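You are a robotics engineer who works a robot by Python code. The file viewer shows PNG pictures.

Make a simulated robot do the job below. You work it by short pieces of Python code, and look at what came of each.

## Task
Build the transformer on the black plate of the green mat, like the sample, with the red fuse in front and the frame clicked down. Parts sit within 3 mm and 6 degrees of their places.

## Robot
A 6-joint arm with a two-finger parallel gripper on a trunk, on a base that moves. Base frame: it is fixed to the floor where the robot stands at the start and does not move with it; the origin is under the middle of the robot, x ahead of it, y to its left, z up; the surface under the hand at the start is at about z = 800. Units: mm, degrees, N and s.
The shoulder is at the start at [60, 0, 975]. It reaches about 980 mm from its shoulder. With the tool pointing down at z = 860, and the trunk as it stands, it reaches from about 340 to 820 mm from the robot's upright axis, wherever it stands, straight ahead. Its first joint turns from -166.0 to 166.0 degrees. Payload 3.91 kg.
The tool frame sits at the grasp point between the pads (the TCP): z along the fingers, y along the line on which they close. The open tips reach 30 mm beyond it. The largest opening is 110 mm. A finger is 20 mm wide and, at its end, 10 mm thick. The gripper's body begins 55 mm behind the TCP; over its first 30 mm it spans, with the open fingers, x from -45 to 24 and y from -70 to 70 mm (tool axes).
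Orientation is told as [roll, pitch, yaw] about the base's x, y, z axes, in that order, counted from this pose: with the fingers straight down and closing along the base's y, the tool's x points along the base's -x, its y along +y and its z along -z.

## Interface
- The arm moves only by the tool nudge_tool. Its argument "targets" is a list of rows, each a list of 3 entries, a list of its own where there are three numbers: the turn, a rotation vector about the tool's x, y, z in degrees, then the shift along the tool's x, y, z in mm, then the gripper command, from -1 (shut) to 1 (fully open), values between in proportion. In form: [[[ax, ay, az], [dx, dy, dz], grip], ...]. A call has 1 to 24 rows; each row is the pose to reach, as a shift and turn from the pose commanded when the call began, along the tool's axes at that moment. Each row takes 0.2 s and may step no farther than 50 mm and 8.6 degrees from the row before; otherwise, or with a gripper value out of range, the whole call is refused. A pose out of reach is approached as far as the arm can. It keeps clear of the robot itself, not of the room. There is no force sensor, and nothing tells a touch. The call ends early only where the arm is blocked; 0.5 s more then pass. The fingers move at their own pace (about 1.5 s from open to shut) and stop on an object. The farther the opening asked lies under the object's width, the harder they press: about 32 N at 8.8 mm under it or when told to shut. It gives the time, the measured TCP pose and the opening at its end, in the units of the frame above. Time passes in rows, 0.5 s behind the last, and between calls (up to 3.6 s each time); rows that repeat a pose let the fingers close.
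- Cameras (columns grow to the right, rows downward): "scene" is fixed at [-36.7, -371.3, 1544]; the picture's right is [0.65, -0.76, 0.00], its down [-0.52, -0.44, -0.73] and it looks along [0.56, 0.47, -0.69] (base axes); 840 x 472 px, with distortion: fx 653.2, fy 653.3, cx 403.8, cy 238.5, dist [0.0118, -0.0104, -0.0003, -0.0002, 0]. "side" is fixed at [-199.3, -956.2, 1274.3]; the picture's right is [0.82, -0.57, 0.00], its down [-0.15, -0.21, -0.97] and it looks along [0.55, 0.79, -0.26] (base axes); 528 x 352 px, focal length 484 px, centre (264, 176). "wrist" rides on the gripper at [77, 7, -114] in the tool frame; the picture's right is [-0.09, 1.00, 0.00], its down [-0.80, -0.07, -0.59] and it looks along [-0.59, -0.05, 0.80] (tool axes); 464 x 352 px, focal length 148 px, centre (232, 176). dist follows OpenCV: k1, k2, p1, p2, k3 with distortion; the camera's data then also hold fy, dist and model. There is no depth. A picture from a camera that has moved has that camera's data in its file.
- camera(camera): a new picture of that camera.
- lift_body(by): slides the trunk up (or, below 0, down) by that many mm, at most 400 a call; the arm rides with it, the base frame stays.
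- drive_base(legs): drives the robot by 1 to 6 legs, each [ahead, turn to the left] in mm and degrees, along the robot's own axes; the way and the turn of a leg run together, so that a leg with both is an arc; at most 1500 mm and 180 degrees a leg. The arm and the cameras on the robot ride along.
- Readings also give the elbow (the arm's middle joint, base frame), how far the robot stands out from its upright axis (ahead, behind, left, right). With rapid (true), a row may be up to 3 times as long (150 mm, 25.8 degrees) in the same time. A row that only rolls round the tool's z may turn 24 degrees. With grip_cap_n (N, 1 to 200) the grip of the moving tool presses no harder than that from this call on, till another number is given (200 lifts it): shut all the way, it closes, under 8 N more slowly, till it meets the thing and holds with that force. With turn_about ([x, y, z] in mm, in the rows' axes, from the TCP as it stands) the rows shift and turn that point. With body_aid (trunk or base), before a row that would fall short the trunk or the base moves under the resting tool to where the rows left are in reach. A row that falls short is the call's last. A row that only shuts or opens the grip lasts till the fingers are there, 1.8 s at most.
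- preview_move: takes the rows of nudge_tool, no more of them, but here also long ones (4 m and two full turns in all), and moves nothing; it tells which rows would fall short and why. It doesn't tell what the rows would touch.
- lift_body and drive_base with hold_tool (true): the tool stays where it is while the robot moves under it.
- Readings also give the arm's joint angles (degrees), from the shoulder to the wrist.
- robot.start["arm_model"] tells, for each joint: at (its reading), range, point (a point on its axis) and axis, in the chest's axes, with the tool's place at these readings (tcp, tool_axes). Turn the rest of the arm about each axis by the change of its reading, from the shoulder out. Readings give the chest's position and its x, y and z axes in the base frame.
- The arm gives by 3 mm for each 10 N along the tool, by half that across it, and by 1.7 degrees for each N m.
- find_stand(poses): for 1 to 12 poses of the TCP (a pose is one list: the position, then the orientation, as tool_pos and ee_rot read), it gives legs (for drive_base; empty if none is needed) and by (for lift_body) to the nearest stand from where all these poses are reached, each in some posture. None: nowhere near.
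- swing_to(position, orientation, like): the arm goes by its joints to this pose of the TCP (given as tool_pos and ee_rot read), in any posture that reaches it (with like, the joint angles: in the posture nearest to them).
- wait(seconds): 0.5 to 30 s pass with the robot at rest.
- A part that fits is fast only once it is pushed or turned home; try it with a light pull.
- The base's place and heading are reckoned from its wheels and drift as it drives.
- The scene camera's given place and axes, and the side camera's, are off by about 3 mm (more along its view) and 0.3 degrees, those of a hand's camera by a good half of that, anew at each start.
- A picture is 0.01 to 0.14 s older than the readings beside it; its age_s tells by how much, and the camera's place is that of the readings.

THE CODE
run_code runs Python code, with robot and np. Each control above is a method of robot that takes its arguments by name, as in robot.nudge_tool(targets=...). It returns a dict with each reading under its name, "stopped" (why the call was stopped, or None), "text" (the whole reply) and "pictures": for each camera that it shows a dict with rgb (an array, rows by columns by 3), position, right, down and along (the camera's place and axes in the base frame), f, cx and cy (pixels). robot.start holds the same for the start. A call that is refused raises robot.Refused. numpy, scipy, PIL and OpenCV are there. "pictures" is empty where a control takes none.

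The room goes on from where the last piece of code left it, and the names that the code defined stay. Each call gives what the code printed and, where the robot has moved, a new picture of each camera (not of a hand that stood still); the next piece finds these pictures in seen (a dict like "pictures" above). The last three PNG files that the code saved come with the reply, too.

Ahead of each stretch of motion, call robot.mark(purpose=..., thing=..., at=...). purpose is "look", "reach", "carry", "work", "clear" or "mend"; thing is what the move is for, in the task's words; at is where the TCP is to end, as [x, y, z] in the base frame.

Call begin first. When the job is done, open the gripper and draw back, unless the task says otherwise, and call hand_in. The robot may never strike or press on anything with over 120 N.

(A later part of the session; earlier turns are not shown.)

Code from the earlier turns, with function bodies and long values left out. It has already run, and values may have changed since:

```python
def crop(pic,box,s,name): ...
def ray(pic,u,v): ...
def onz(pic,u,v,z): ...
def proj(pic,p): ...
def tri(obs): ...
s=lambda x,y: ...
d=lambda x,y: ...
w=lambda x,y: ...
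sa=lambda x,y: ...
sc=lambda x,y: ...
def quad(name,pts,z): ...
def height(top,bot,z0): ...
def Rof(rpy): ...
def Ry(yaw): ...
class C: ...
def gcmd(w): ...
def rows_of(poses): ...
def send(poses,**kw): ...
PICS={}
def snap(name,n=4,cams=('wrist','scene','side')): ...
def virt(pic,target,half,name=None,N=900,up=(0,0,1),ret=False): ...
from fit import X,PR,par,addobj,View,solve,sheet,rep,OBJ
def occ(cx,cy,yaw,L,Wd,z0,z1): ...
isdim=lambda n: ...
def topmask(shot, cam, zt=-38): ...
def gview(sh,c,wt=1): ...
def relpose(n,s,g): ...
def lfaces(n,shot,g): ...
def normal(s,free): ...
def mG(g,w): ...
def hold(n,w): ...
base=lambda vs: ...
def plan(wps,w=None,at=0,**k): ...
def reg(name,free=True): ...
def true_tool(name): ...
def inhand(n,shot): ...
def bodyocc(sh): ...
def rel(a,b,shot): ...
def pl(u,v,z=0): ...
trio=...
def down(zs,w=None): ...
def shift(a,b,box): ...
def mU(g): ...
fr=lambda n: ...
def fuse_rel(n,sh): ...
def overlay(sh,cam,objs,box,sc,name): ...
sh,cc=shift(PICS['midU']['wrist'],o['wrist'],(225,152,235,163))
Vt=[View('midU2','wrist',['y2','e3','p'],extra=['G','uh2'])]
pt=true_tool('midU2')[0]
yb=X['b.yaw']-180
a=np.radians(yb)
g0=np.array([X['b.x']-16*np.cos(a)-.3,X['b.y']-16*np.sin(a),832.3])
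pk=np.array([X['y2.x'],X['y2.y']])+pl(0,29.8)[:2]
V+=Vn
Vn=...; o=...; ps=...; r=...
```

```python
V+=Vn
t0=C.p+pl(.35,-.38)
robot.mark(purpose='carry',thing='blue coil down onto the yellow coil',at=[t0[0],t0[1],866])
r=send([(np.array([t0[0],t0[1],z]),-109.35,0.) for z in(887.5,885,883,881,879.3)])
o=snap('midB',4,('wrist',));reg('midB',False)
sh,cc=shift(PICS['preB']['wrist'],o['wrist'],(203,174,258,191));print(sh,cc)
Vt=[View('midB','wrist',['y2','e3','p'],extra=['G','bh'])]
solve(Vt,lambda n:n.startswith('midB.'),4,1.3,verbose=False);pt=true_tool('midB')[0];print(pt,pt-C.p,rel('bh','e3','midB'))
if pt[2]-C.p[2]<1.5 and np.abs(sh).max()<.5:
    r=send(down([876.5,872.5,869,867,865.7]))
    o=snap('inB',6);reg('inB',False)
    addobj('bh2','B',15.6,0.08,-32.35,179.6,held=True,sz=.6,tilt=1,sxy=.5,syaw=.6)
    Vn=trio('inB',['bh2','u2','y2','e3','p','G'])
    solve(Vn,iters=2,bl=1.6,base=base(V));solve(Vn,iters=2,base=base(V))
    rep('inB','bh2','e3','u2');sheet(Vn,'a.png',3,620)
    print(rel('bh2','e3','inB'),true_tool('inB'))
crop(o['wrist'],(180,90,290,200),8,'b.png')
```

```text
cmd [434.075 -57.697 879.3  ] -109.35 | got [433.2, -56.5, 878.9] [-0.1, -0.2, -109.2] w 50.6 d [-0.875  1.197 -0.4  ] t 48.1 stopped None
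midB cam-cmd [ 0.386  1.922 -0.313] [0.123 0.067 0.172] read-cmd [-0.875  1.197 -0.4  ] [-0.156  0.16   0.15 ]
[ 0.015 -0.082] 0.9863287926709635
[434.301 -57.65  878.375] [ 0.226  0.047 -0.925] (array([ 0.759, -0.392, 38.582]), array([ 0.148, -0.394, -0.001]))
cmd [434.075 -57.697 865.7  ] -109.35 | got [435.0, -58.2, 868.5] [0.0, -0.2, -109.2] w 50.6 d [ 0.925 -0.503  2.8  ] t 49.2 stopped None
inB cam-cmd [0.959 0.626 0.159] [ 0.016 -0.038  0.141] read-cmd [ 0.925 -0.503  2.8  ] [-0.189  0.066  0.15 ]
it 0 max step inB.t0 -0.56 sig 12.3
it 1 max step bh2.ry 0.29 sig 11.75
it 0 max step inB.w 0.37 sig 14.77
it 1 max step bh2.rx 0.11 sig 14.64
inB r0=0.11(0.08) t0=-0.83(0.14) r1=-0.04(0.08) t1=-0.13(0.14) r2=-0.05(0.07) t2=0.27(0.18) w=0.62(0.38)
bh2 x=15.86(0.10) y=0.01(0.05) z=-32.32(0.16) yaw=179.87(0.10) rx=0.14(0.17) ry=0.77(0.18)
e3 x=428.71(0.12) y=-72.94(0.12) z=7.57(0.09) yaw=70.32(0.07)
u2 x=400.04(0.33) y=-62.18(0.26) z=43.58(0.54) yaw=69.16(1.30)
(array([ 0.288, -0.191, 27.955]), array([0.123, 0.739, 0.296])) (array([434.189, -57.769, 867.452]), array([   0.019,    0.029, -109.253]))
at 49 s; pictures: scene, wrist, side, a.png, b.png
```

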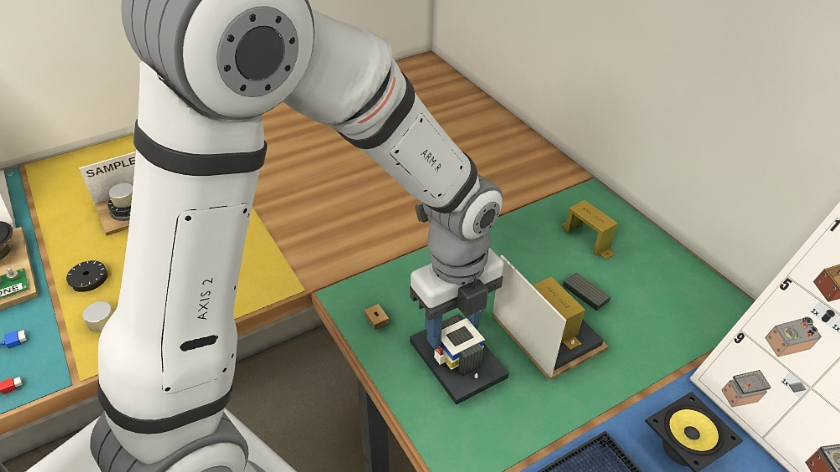

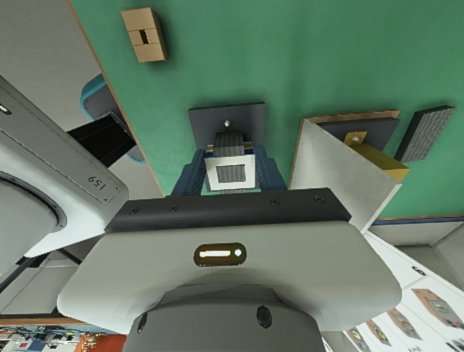

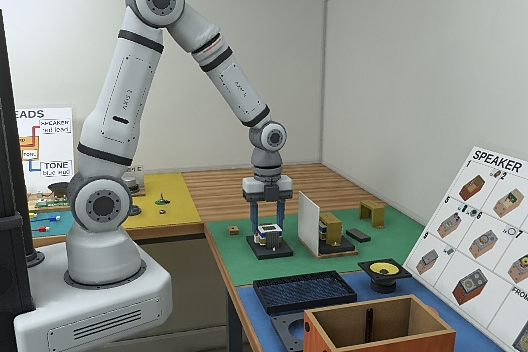

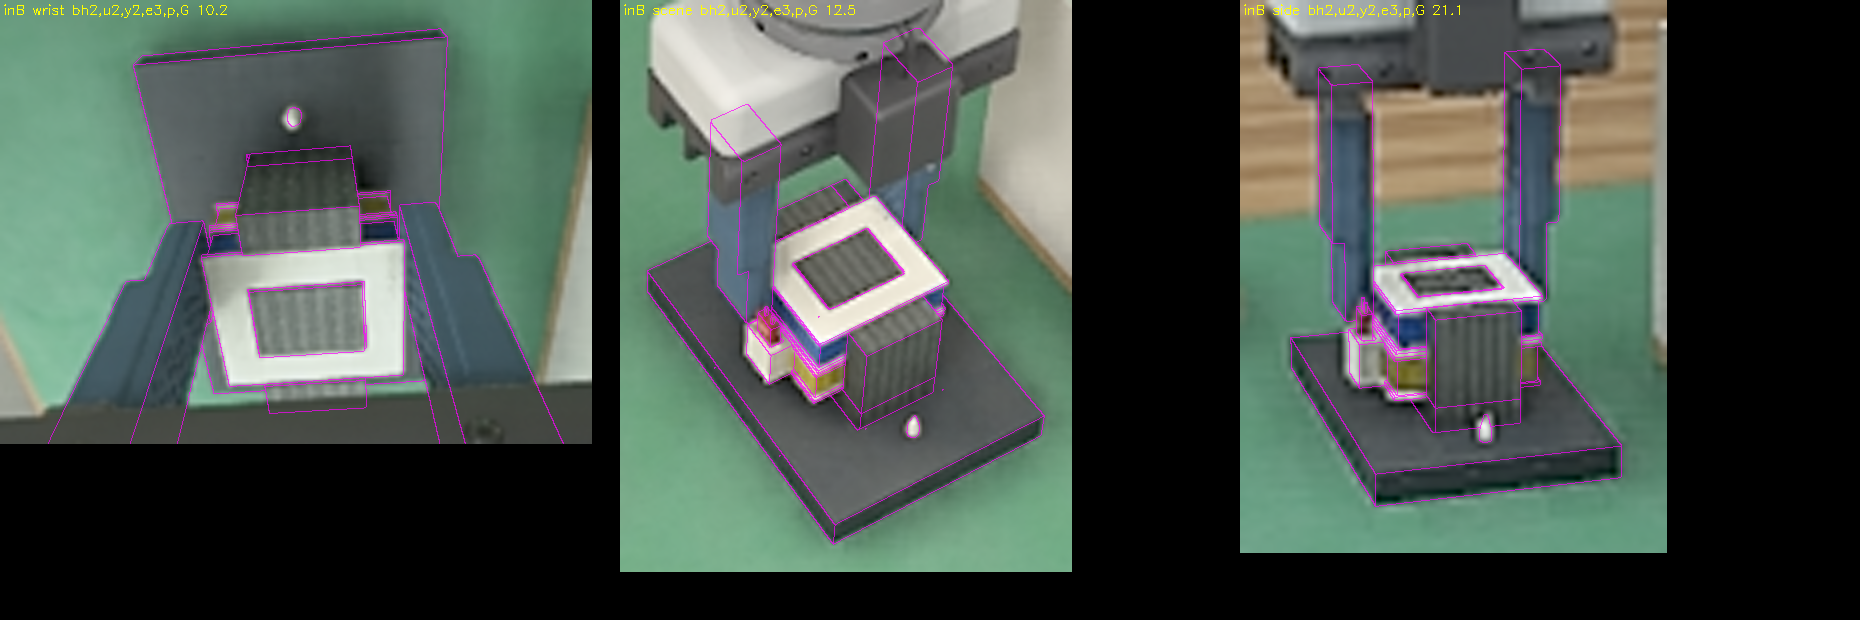

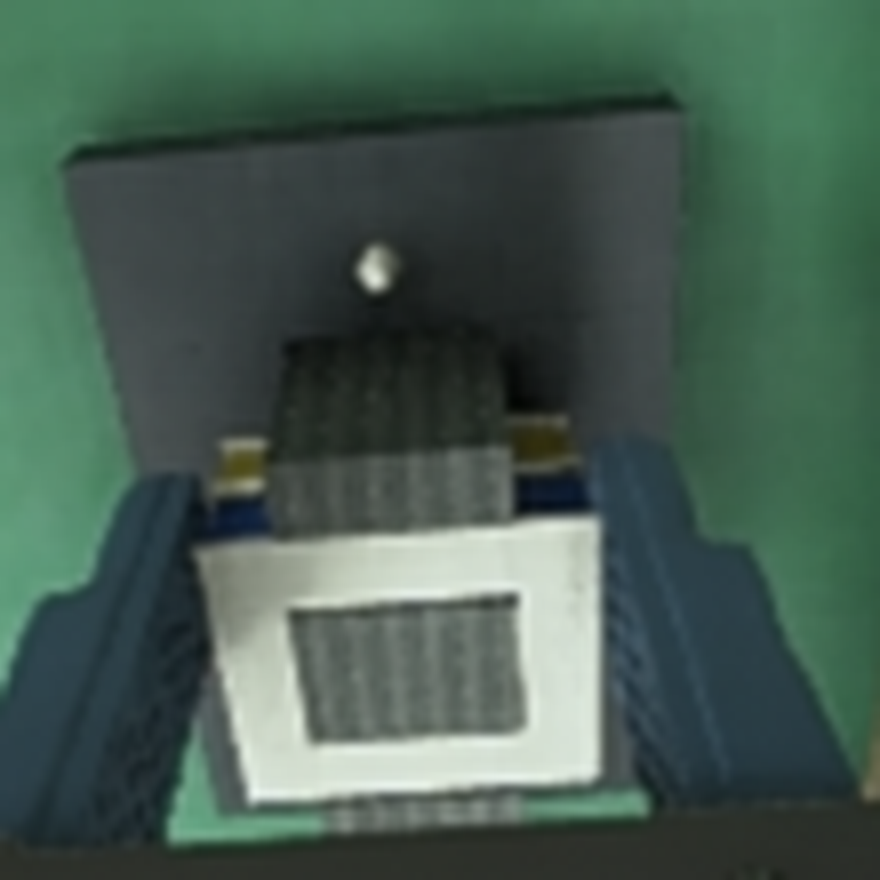

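```python
V+=Vn
robot.mark(purpose='clear',thing='blue coil',at=[C.p[0],C.p[1],900])
r=send(hold(1,62.))
yi=X['i.yaw']-180
g0=np.array([X['i.x']-.4,X['i.y'],832.3])
robot.mark(purpose='reach',thing='I bar of the core',at=list(g0))
ps=plan([((C.p[0],C.p[1],990),-109),((g0[0]-60,g0[1]+25,995),-103),((g0[0],g0[1],945),yi),(g0,yi)],w=48,at=5,v=45,blend=45,acc=.22)
print(np.array([[*p,y,w] for p,y,w in ps]).round(0))
r=send(ps)
o=snap('atI',6);reg('atI')
addobj('b2','B',X['e3.x'],X['e3.y'],35.2,70.4,sz=1,sxy=.6,syaw=1)
ST=['b2','u2','y2','e3','p']
Vn=[View('atI','wrist',['i','G']),View('atI','scene',ST),View('atI','side',ST,wt=.6)]
solve(Vn,iters=2,bl=1.6,base=base(V));solve(Vn,iters=3,base=base(V))
rep('atI','i','b2','u2','y2','e3','I','C');sheet(Vn,'a.png',3,600)
print(inhand('i','atI'),rel('b2','e3','atI'),rel('e3','p','atI'),true_tool('atI'))
```

```text
cmd [434.075 -57.697 865.7  ] -109.35 | got [433.9, -57.0, 864.6] [0.0, -0.2, -109.2] w 61.6 d [-0.175  0.697 -1.1  ] t 50.0 stopped None
[[ 434.  -58.  876. -109.   62.]
 [ 434.  -58.  895. -109.   62.]
 [ 434.  -58.  925. -109.   62.]
 [ 436.  -59.  964. -109.   62.]
 [ 467.  -71.  990. -108.   62.]
 [ 508.  -88.  992. -106.   48.]
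 [ 549. -105.  994. -105.   48.]
 [ 590. -122.  988. -103.   48.]
 [ 626. -136.  967. -102.   48.]
 [ 648. -146.  930. -101.   48.]
 [ 652. -147.  891. -100.   48.]
 [ 652. -147.  862. -100.   48.]
 [ 652. -147.  842. -100.   48.]
 [ 652. -147.  832. -100.   48.]]
cmd [ 652.184 -147.49   832.3  ] -100.42 | got [652.4, -146.3, 832.8] [0.0, 0.0, -100.4] w 47.7 d [0.216 1.19  0.5  ] t 53.2 stopped None
atI cam-cmd [0.472 2.087 0.044] [-0.051 -0.063 -0.028] read-cmd [0.216 1.19  0.5  ] [0.    0.    0.025]
it 0 max step atI.t0 -0.69 sig 11.01
it 1 max step b2.z 0.15 sig 10.41
it 0 max step atI.w 0.25 sig 14.39
it 1 max step b2.x 0.06 sig 14.41
it 2 max step b2.z -0.04 sig 14.42
atI r0=-0.01(0.10) t0=-0.65(0.21) r1=0.01(0.10) t1=-0.74(0.23) r2=-0.00(0.10) t2=0.20(0.37) w=0.55(0.41)
i x=652.74(0.18) y=-147.33(0.18) z=0.00(0.00) yaw=79.60(0.11)
b2 x=428.86(0.18) y=-72.83(0.15) z=35.38(0.22) yaw=70.18(0.12)
u2 x=400.21(0.31) y=-62.15(0.24) z=43.51(0.51) yaw=69.45(1.16)
y2 x=428.86(0.12) y=-72.45(0.12) z=18.96(0.07) yaw=70.35(0.07)
e3 x=428.73(0.12) y=-72.91(0.12) z=7.57(0.09) yaw=70.33(0.07)
I L=65.59(0.13) T=29.90(0.09) H=10.81(0.14)
C L=43.26(0.03) W=51.19(0.03) H=15.47(0.03) l=22.21(0.04) w=30.50(0.04) f=1.31(0.03) i=1.03(0.02)
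(array([ -0.013,   0.887, -33.029]), array([   0.014,   -0.025, -179.968])) (array([ 0.121, -0.091, 27.808]), array([ 0.  ,  0.  , -0.15])) (array([-0.343, -0.423,  7.571]), array([ 0.   ,  0.   , -0.171])) (array([ 651.862, -147.171,  832.612]), array([   0.014,   -0.025, -100.43 ]))
at 53 s; pictures: scene, wrist, side, a.png
```

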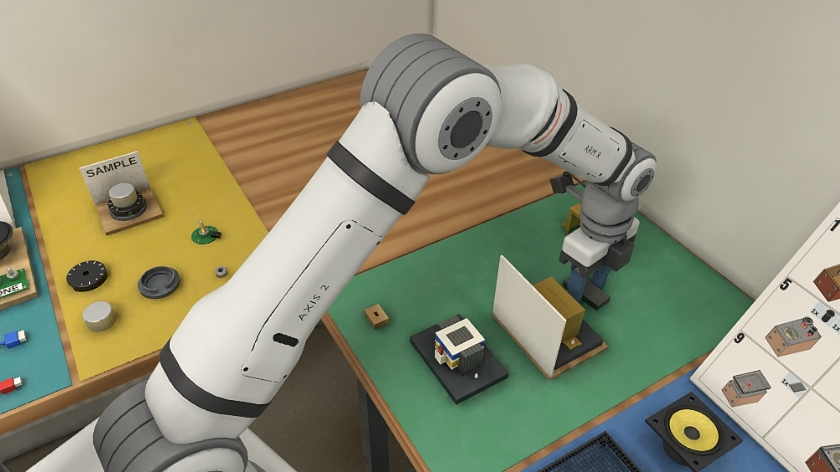

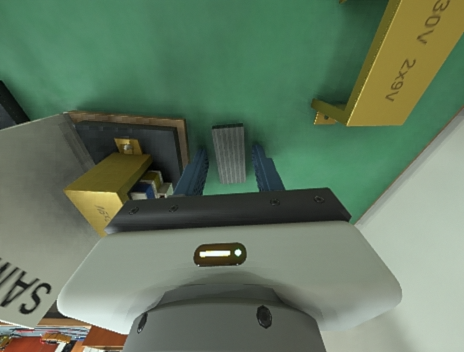

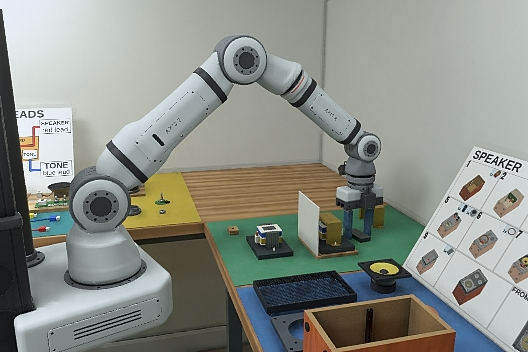

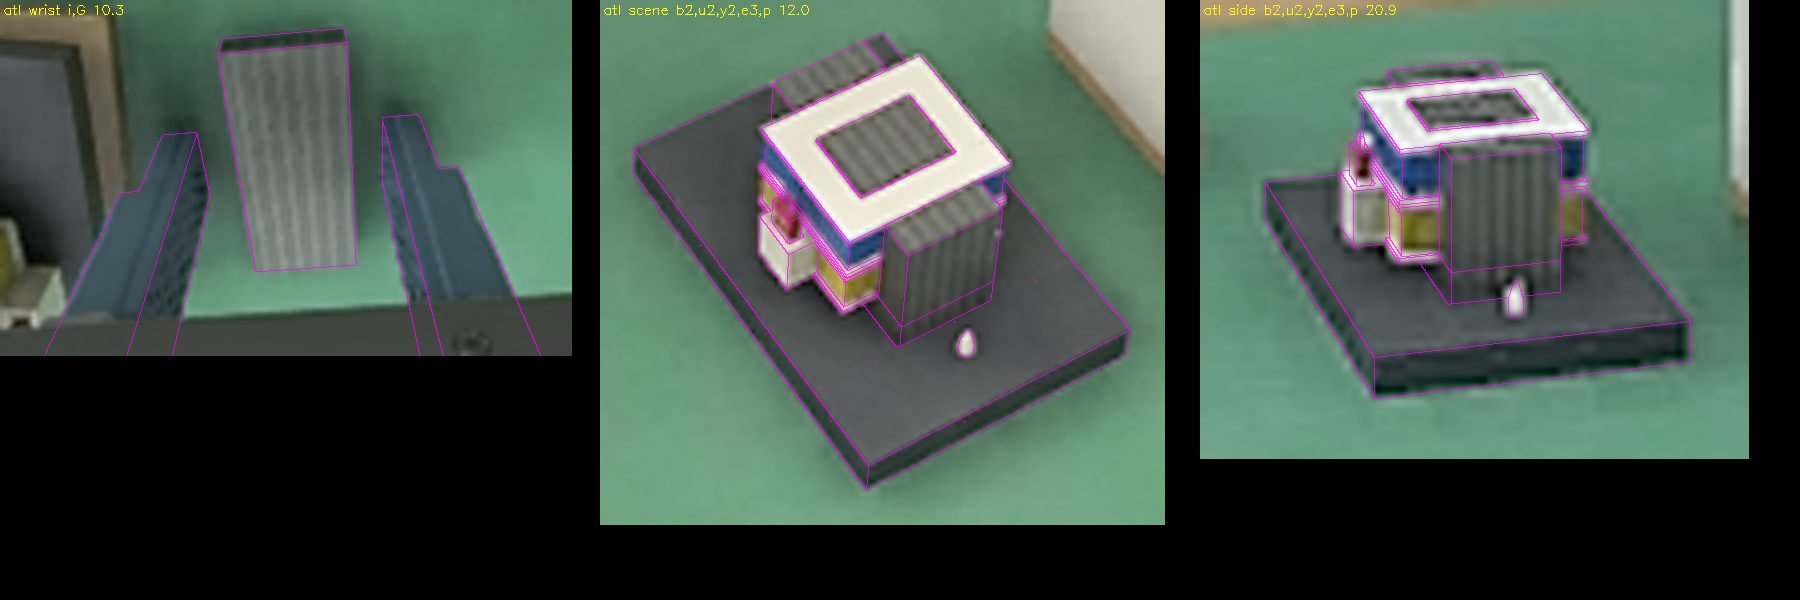

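```python
V+=Vn
robot.mark(purpose='reach',thing='I bar of the core',at=list(C.p))
r=send(hold(1,0.))
if 26<r['gripper_width']<33:
    t0=np.array([428.7,-72.7,888.5])
    robot.mark(purpose='carry',thing='I bar onto the legs of the E core',at=list(t0))
    ps=plan([((C.p[0],C.p[1],950),-100.6),((C.p[0]-60,C.p[1]+22,998),-103),((t0[0],t0[1],995),-109.3),(t0,-109.65)],v=45,blend=45,acc=.22)
    print(np.array([[*p,y] for p,y,w in ps]).round(0))
    r=send(ps)
    o=snap('preI',6);reg('preI')
    addobj('ih','I',0,0,-33.,180,held=True,sz=.6,tilt=.7,sxy=.5,syaw=.6)
    Vn=trio('preI',['ih']+ST+['G'])
    solve(Vn,iters=2,bl=1.6,base=base(V));solve(Vn,iters=3,base=base(V))
    rep('preI','ih','e3','p');sheet(Vn,'a.png',3,620)
    print(rel('ih','e3','preI'),true_tool('preI'))
    overlay('preI','wrist',['ih']+ST+['G'],(180,90,290,200),8,'b.png')
```

```text
cmd [ 652.184 -147.49   832.3  ] -100.42 | got [651.9, -147.3, 832.3] [0.0, 0.0, -100.4] w 29.3 d [-0.284  0.19   0.   ] t 54.4 stopped None
[[ 652. -147.  842. -100.]
 [ 652. -147.  861. -100.]
 [ 652. -147.  889. -101.]
 [ 650. -147.  927. -101.]
 [ 631. -140.  965. -101.]
 [ 598. -128.  989. -103.]
 [ 557. -114.  997. -104.]
 [ 516. -101.  997. -106.]
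 [ 475.  -88.  996. -108.]
 [ 438.  -76.  982. -109.]
 [ 429.  -73.  946. -109.]
 [ 429.  -73.  917. -110.]
 [ 429.  -73.  898. -110.]
 [ 429.  -73.  888. -110.]]
cmd [428.7 -72.7 888.5] -109.65 | got [429.6, -73.7, 888.3] [0.1, -0.1, -109.6] w 29.3 d [ 0.9 -1.  -0.2] t 57.6 stopped None
preI cam-cmd [ 1.333 -1.279 -0.064] [ 0.05  -0.185  0.037] read-cmd [ 0.9 -1.  -0.2] [-0.128 -0.061  0.05 ]
it 0 max step preI.w 0.49 sig 11.28
it 1 max step preI.t1 -0.09 sig 11.07
it 0 max step ih.z 0.32 sig 13.58
it 1 max step ih.ry -0.12 sig 13.48
it 2 max step ih.rx 0.09 sig 13.49
preI r0=-0.06(0.08) t0=0.01(0.15) r1=0.09(0.08) t1=-0.24(0.15) r2=-0.09(0.07) t2=-0.14(0.20) w=0.52(0.36)
ih x=-0.08(0.19) y=0.21(0.12) z=-32.44(0.28) yaw=179.84(0.23) rx=0.15(0.59) ry=-0.36(0.47)
e3 x=428.73(0.12) y=-72.89(0.12) z=7.57(0.09) yaw=70.32(0.07)
p x=428.46(0.11) y=-72.43(0.11) z=0.00(0.00) yaw=70.50(0.04)
(array([-0.481, -1.282, 48.642]), array([ 0.131, -0.274, -0.198])) (array([429.554, -73.734, 888.203]), array([   0.019,   -0.082, -109.713]))
at 58 s; pictures: scene, wrist, side, a.png, b.png
```

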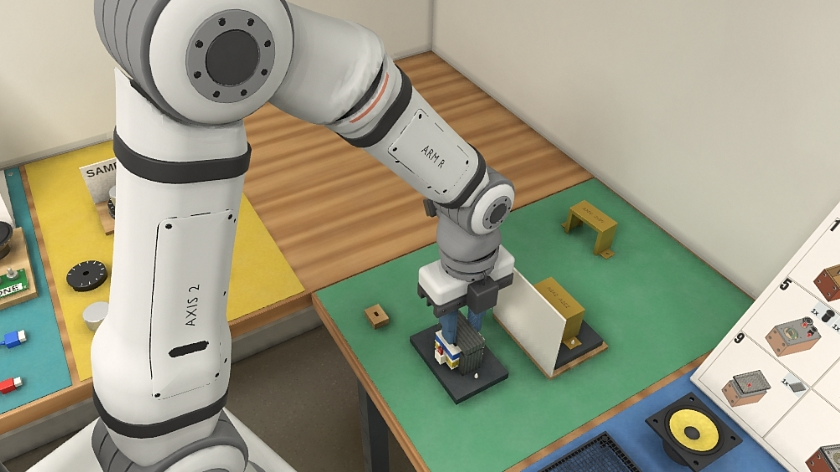

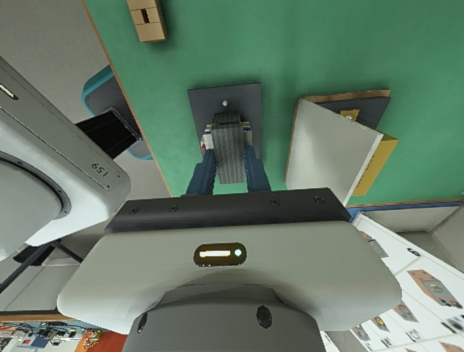

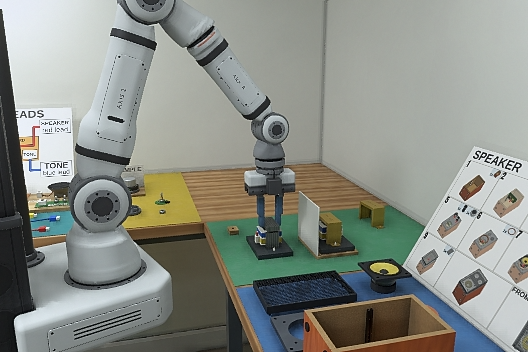

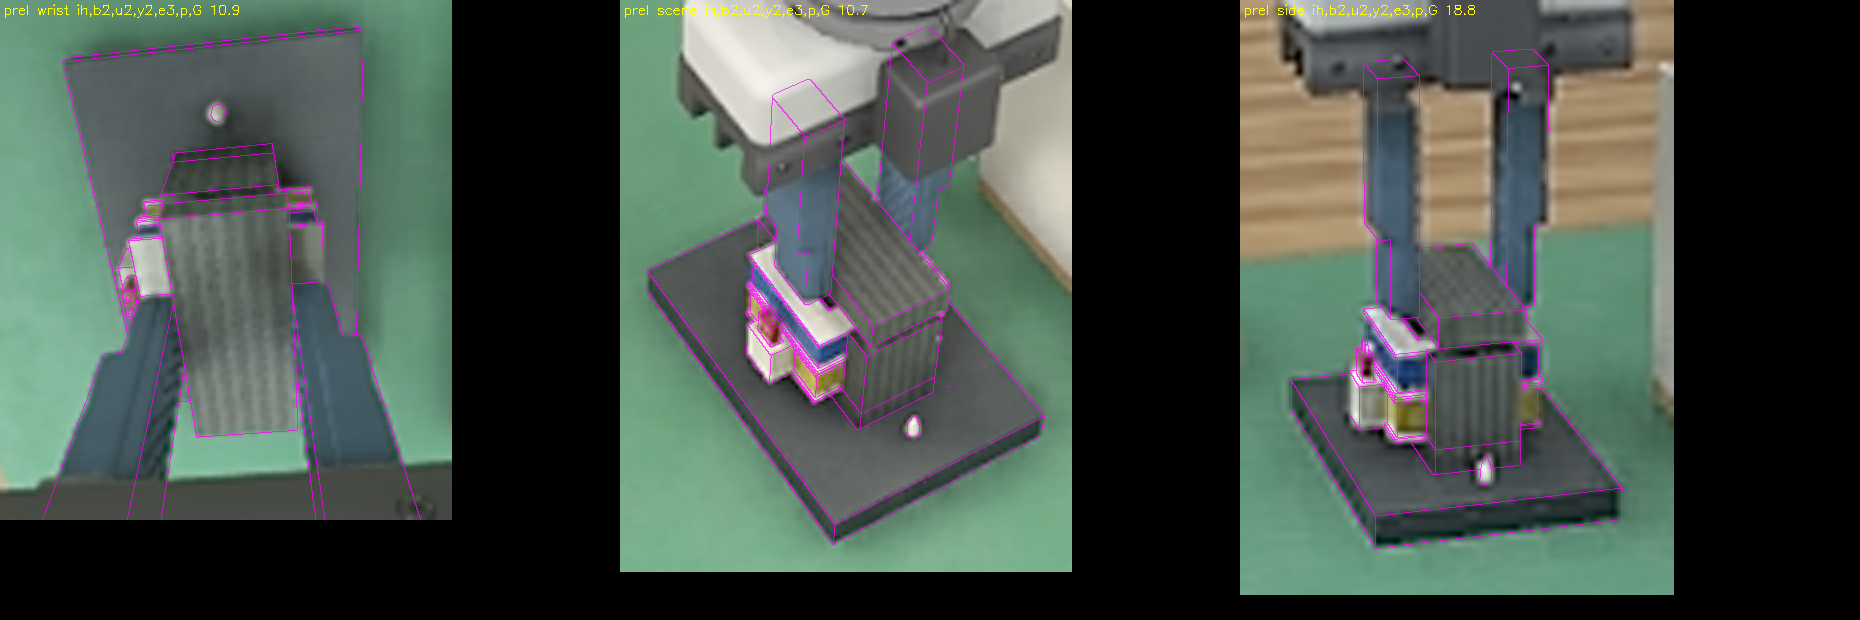

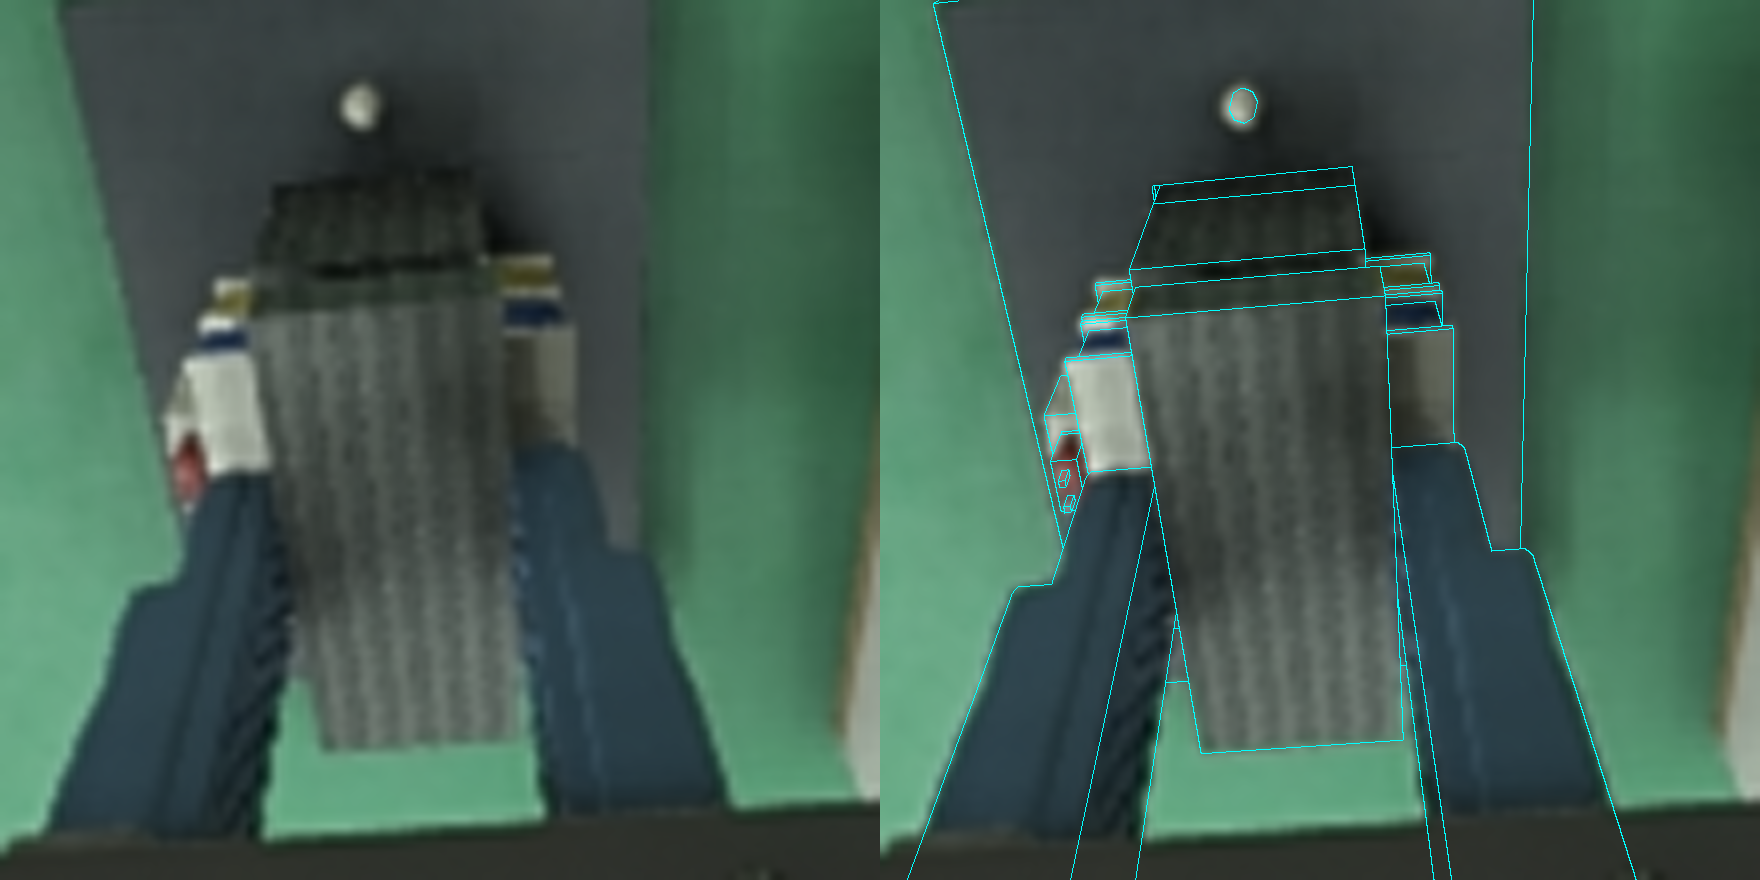

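```python
V+=Vn
t0=C.p+pl(.35,1.15)
robot.mark(purpose='carry',thing='I bar onto the legs of the E core',at=[t0[0],t0[1],884])
r=send([(np.array([t0[0],t0[1],z]),-109.5,0.) for z in(887.2,885.8,884.7,884.0)])
o=snap('inI',6);reg('inI',False)
addobj('ih2','I',X['ih.x'],X['ih.y'],-32.6,179.9,held=True,sz=.4,tilt=.5,sxy=.25,syaw=.3)
Vn=trio('inI',['ih2']+ST+['G'])
solve(Vn,iters=2,bl=1.6,base=base(V));solve(Vn,iters=3,base=base(V))
rep('inI','ih2','e3','p');sheet(Vn,'a.png',3,620)
print(rel('ih2','e3','inI'),true_tool('inI'))
overlay('inI','wrist',['ih2']+ST+['G'],(180,90,290,200),8,'b.png')
```

```text
cmd [427.733 -71.986 884.   ] -109.5 | got [427.8, -72.9, 884.8] [0.1, -0.1, -109.6] w 29.3 d [ 0.067 -0.914  0.8  ] t 58.6 stopped None
inI cam-cmd [ 0.765 -1.087  0.187] [ 0.077 -0.215 -0.026] read-cmd [ 0.067 -0.914  0.8  ] [-0.128 -0.061 -0.1  ]
it 0 max step inI.w 0.39 sig 11.04
it 1 max step inI.t1 -0.12 sig 10.97
it 0 max step inI.t2 0.28 sig 13.43
it 1 max step u2.yaw -0.13 sig 13.41
it 2 max step u2.yaw 0.08 sig 13.38
inI r0=-0.04(0.08) t0=-0.00(0.14) r1=0.07(0.08) t1=-0.18(0.14) r2=-0.11(0.07) t2=0.21(0.19) w=0.44(0.36)
ih2 x=-0.01(0.17) y=0.30(0.10) z=-32.37(0.25) yaw=179.93(0.20) rx=-0.07(0.45) ry=-0.18(0.36)
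e3 x=428.73(0.11) y=-72.89(0.11) z=7.57(0.09) yaw=70.32(0.07)
p x=428.47(0.11) y=-72.42(0.11) z=0.00(0.00) yaw=70.50(0.04)
(array([-0.478,  0.108, 45.244]), array([-0.155, -0.145, -0.063])) (array([428.146, -73.169, 884.7  ]), array([   0.082,   -0.038, -109.668]))
at 59 s; pictures: scene, wrist, side, a.png, b.png
```

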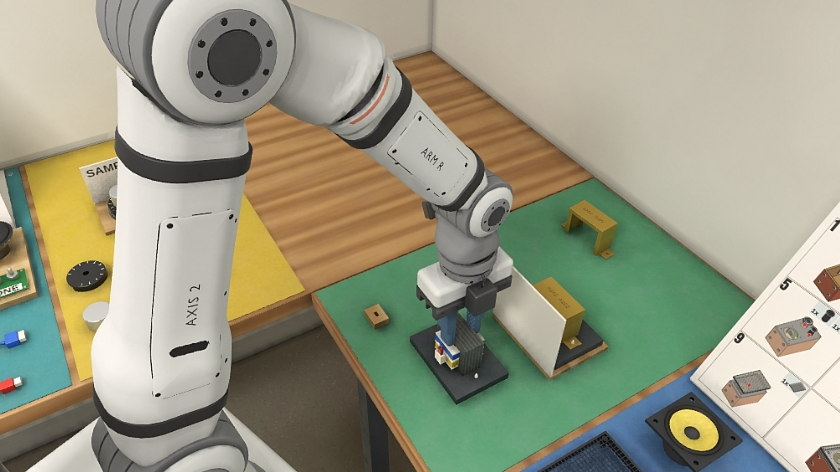

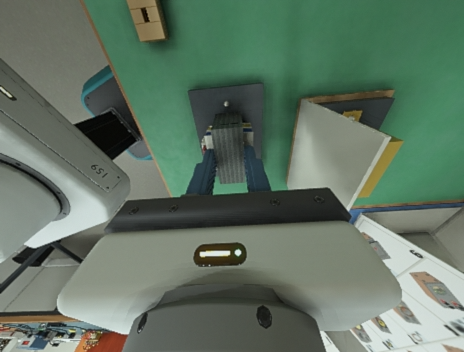

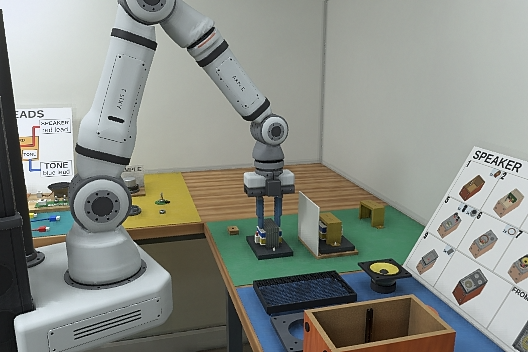

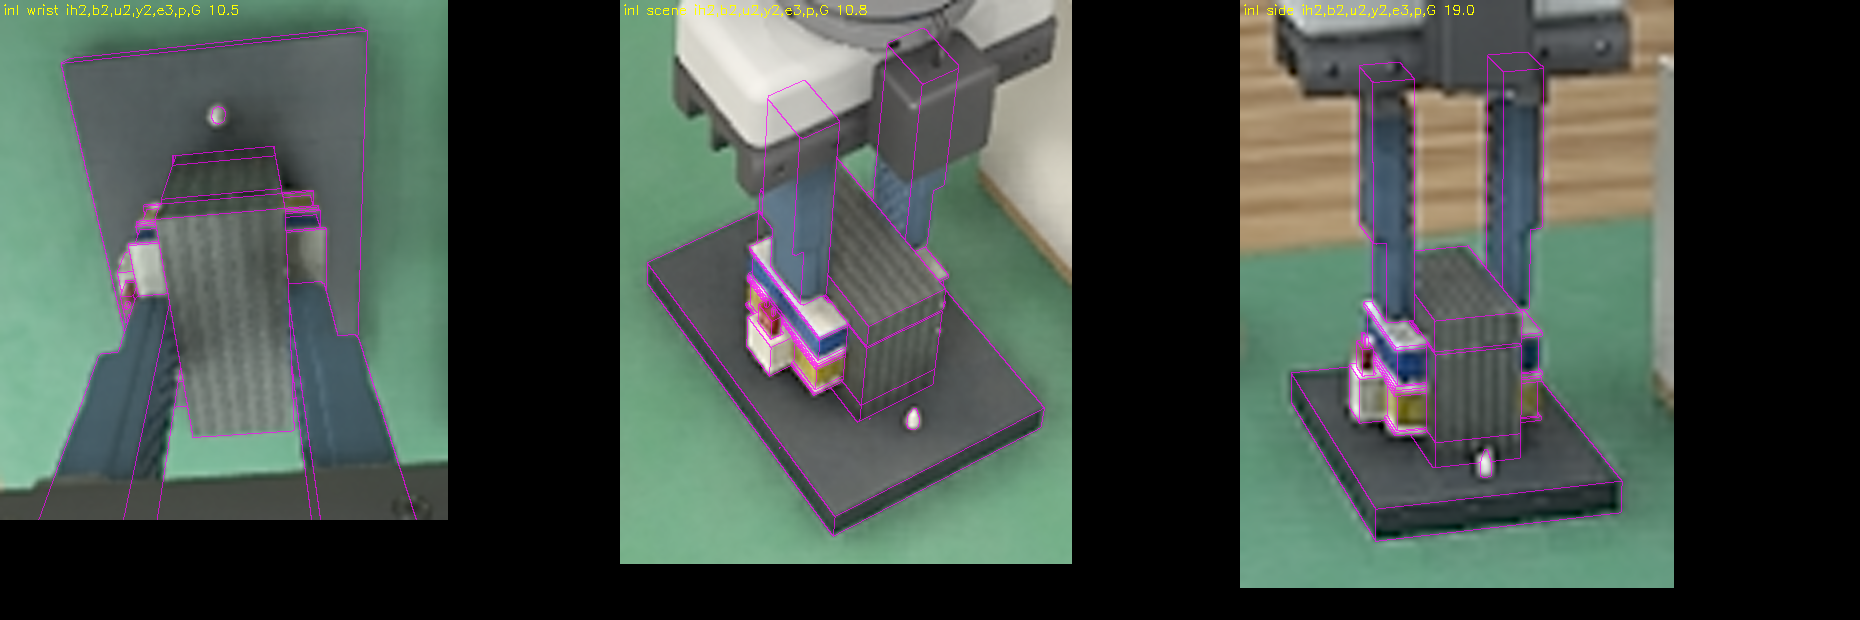

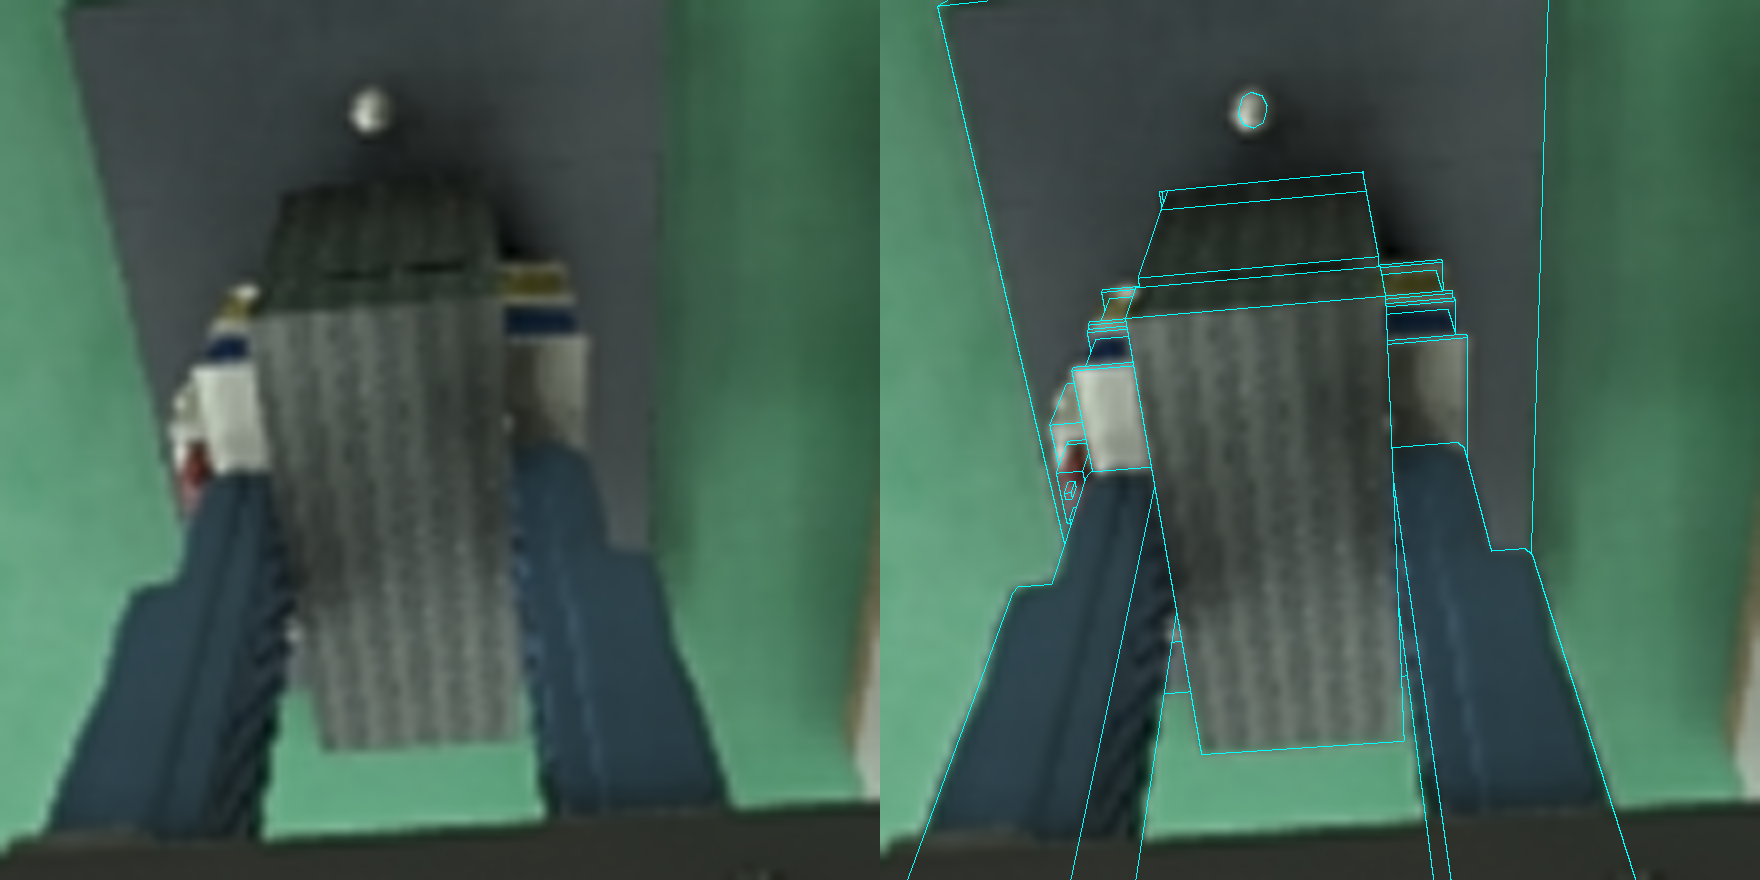

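```python
V+=Vn
t0=C.p+pl(.75,0,-.1)
robot.mark(purpose='carry',thing='I bar flush on the E core',at=list(t0))
r=send([(t0,-109.5,0.)])
o=snap('inI2',6);reg('inI2',False)
Vn=trio('inI2',['ih2']+ST+['G'])
solve(Vn,iters=2,bl=1.6,base=base(V));solve(Vn,iters=2,base=base(V))
rep('inI2','ih2','e3','p','E','I')
print(rel('ih2','e3','inI2'),true_tool('inI2'))
overlay('inI2','wrist',['ih2']+ST+['G'],(180,90,290,200),8,'b.png')
overlay('inI2','scene',['ih2']+ST+['G'],(430,315,495,385),13,'c.png')
```

```text
cmd [427.983 -71.279 883.9  ] -109.5 | got [427.3, -72.4, 885.8] [0.1, -0.1, -109.6] w 29.3 d [-0.683 -1.121  1.9  ] t 59.1 stopped None
inI2 cam-cmd [ 0.079 -1.115  1.337] [ 0.059 -0.164 -0.054] read-cmd [-0.683 -1.121  1.9  ] [-0.128 -0.061 -0.1  ]
it 0 max step inI2.t2 -0.64 sig 11.21
it 1 max step inI2.t2 -0.22 sig 10.97
it 0 max step u2.yaw -0.13 sig 13.51
it 1 max step inI2.t1 0.07 sig 13.48
inI2 r0=-0.02(0.08) t0=0.22(0.14) r1=-0.01(0.08) t1=-0.22(0.14) r2=-0.09(0.07) t2=-0.86(0.19) w=0.51(0.35)
ih2 x=-0.04(0.14) y=0.31(0.09) z=-32.38(0.21) yaw=179.91(0.16) rx=-0.08(0.42) ry=-0.30(0.32)
e3 x=428.71(0.11) y=-72.88(0.11) z=7.57(0.09) yaw=70.32(0.07)
p x=428.47(0.11) y=-72.42(0.11) z=0.00(0.00) yaw=70.51(0.04)
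E L=66.10(0.06) T=29.65(0.04) H=43.91(0.06) b=12.63(0.13) a=11.08(0.04) c=22.20(0.05)
I L=65.55(0.11) T=30.02(0.07) H=10.93(0.12)
(array([ 0.008,  0.463, 45.151]), array([-0.217, -0.286, -0.083])) (array([427.901, -72.62 , 884.655]), array([   0.133,   -0.01 , -109.667]))
at 59 s; pictures: scene, wrist, side, b.png, c.png
```

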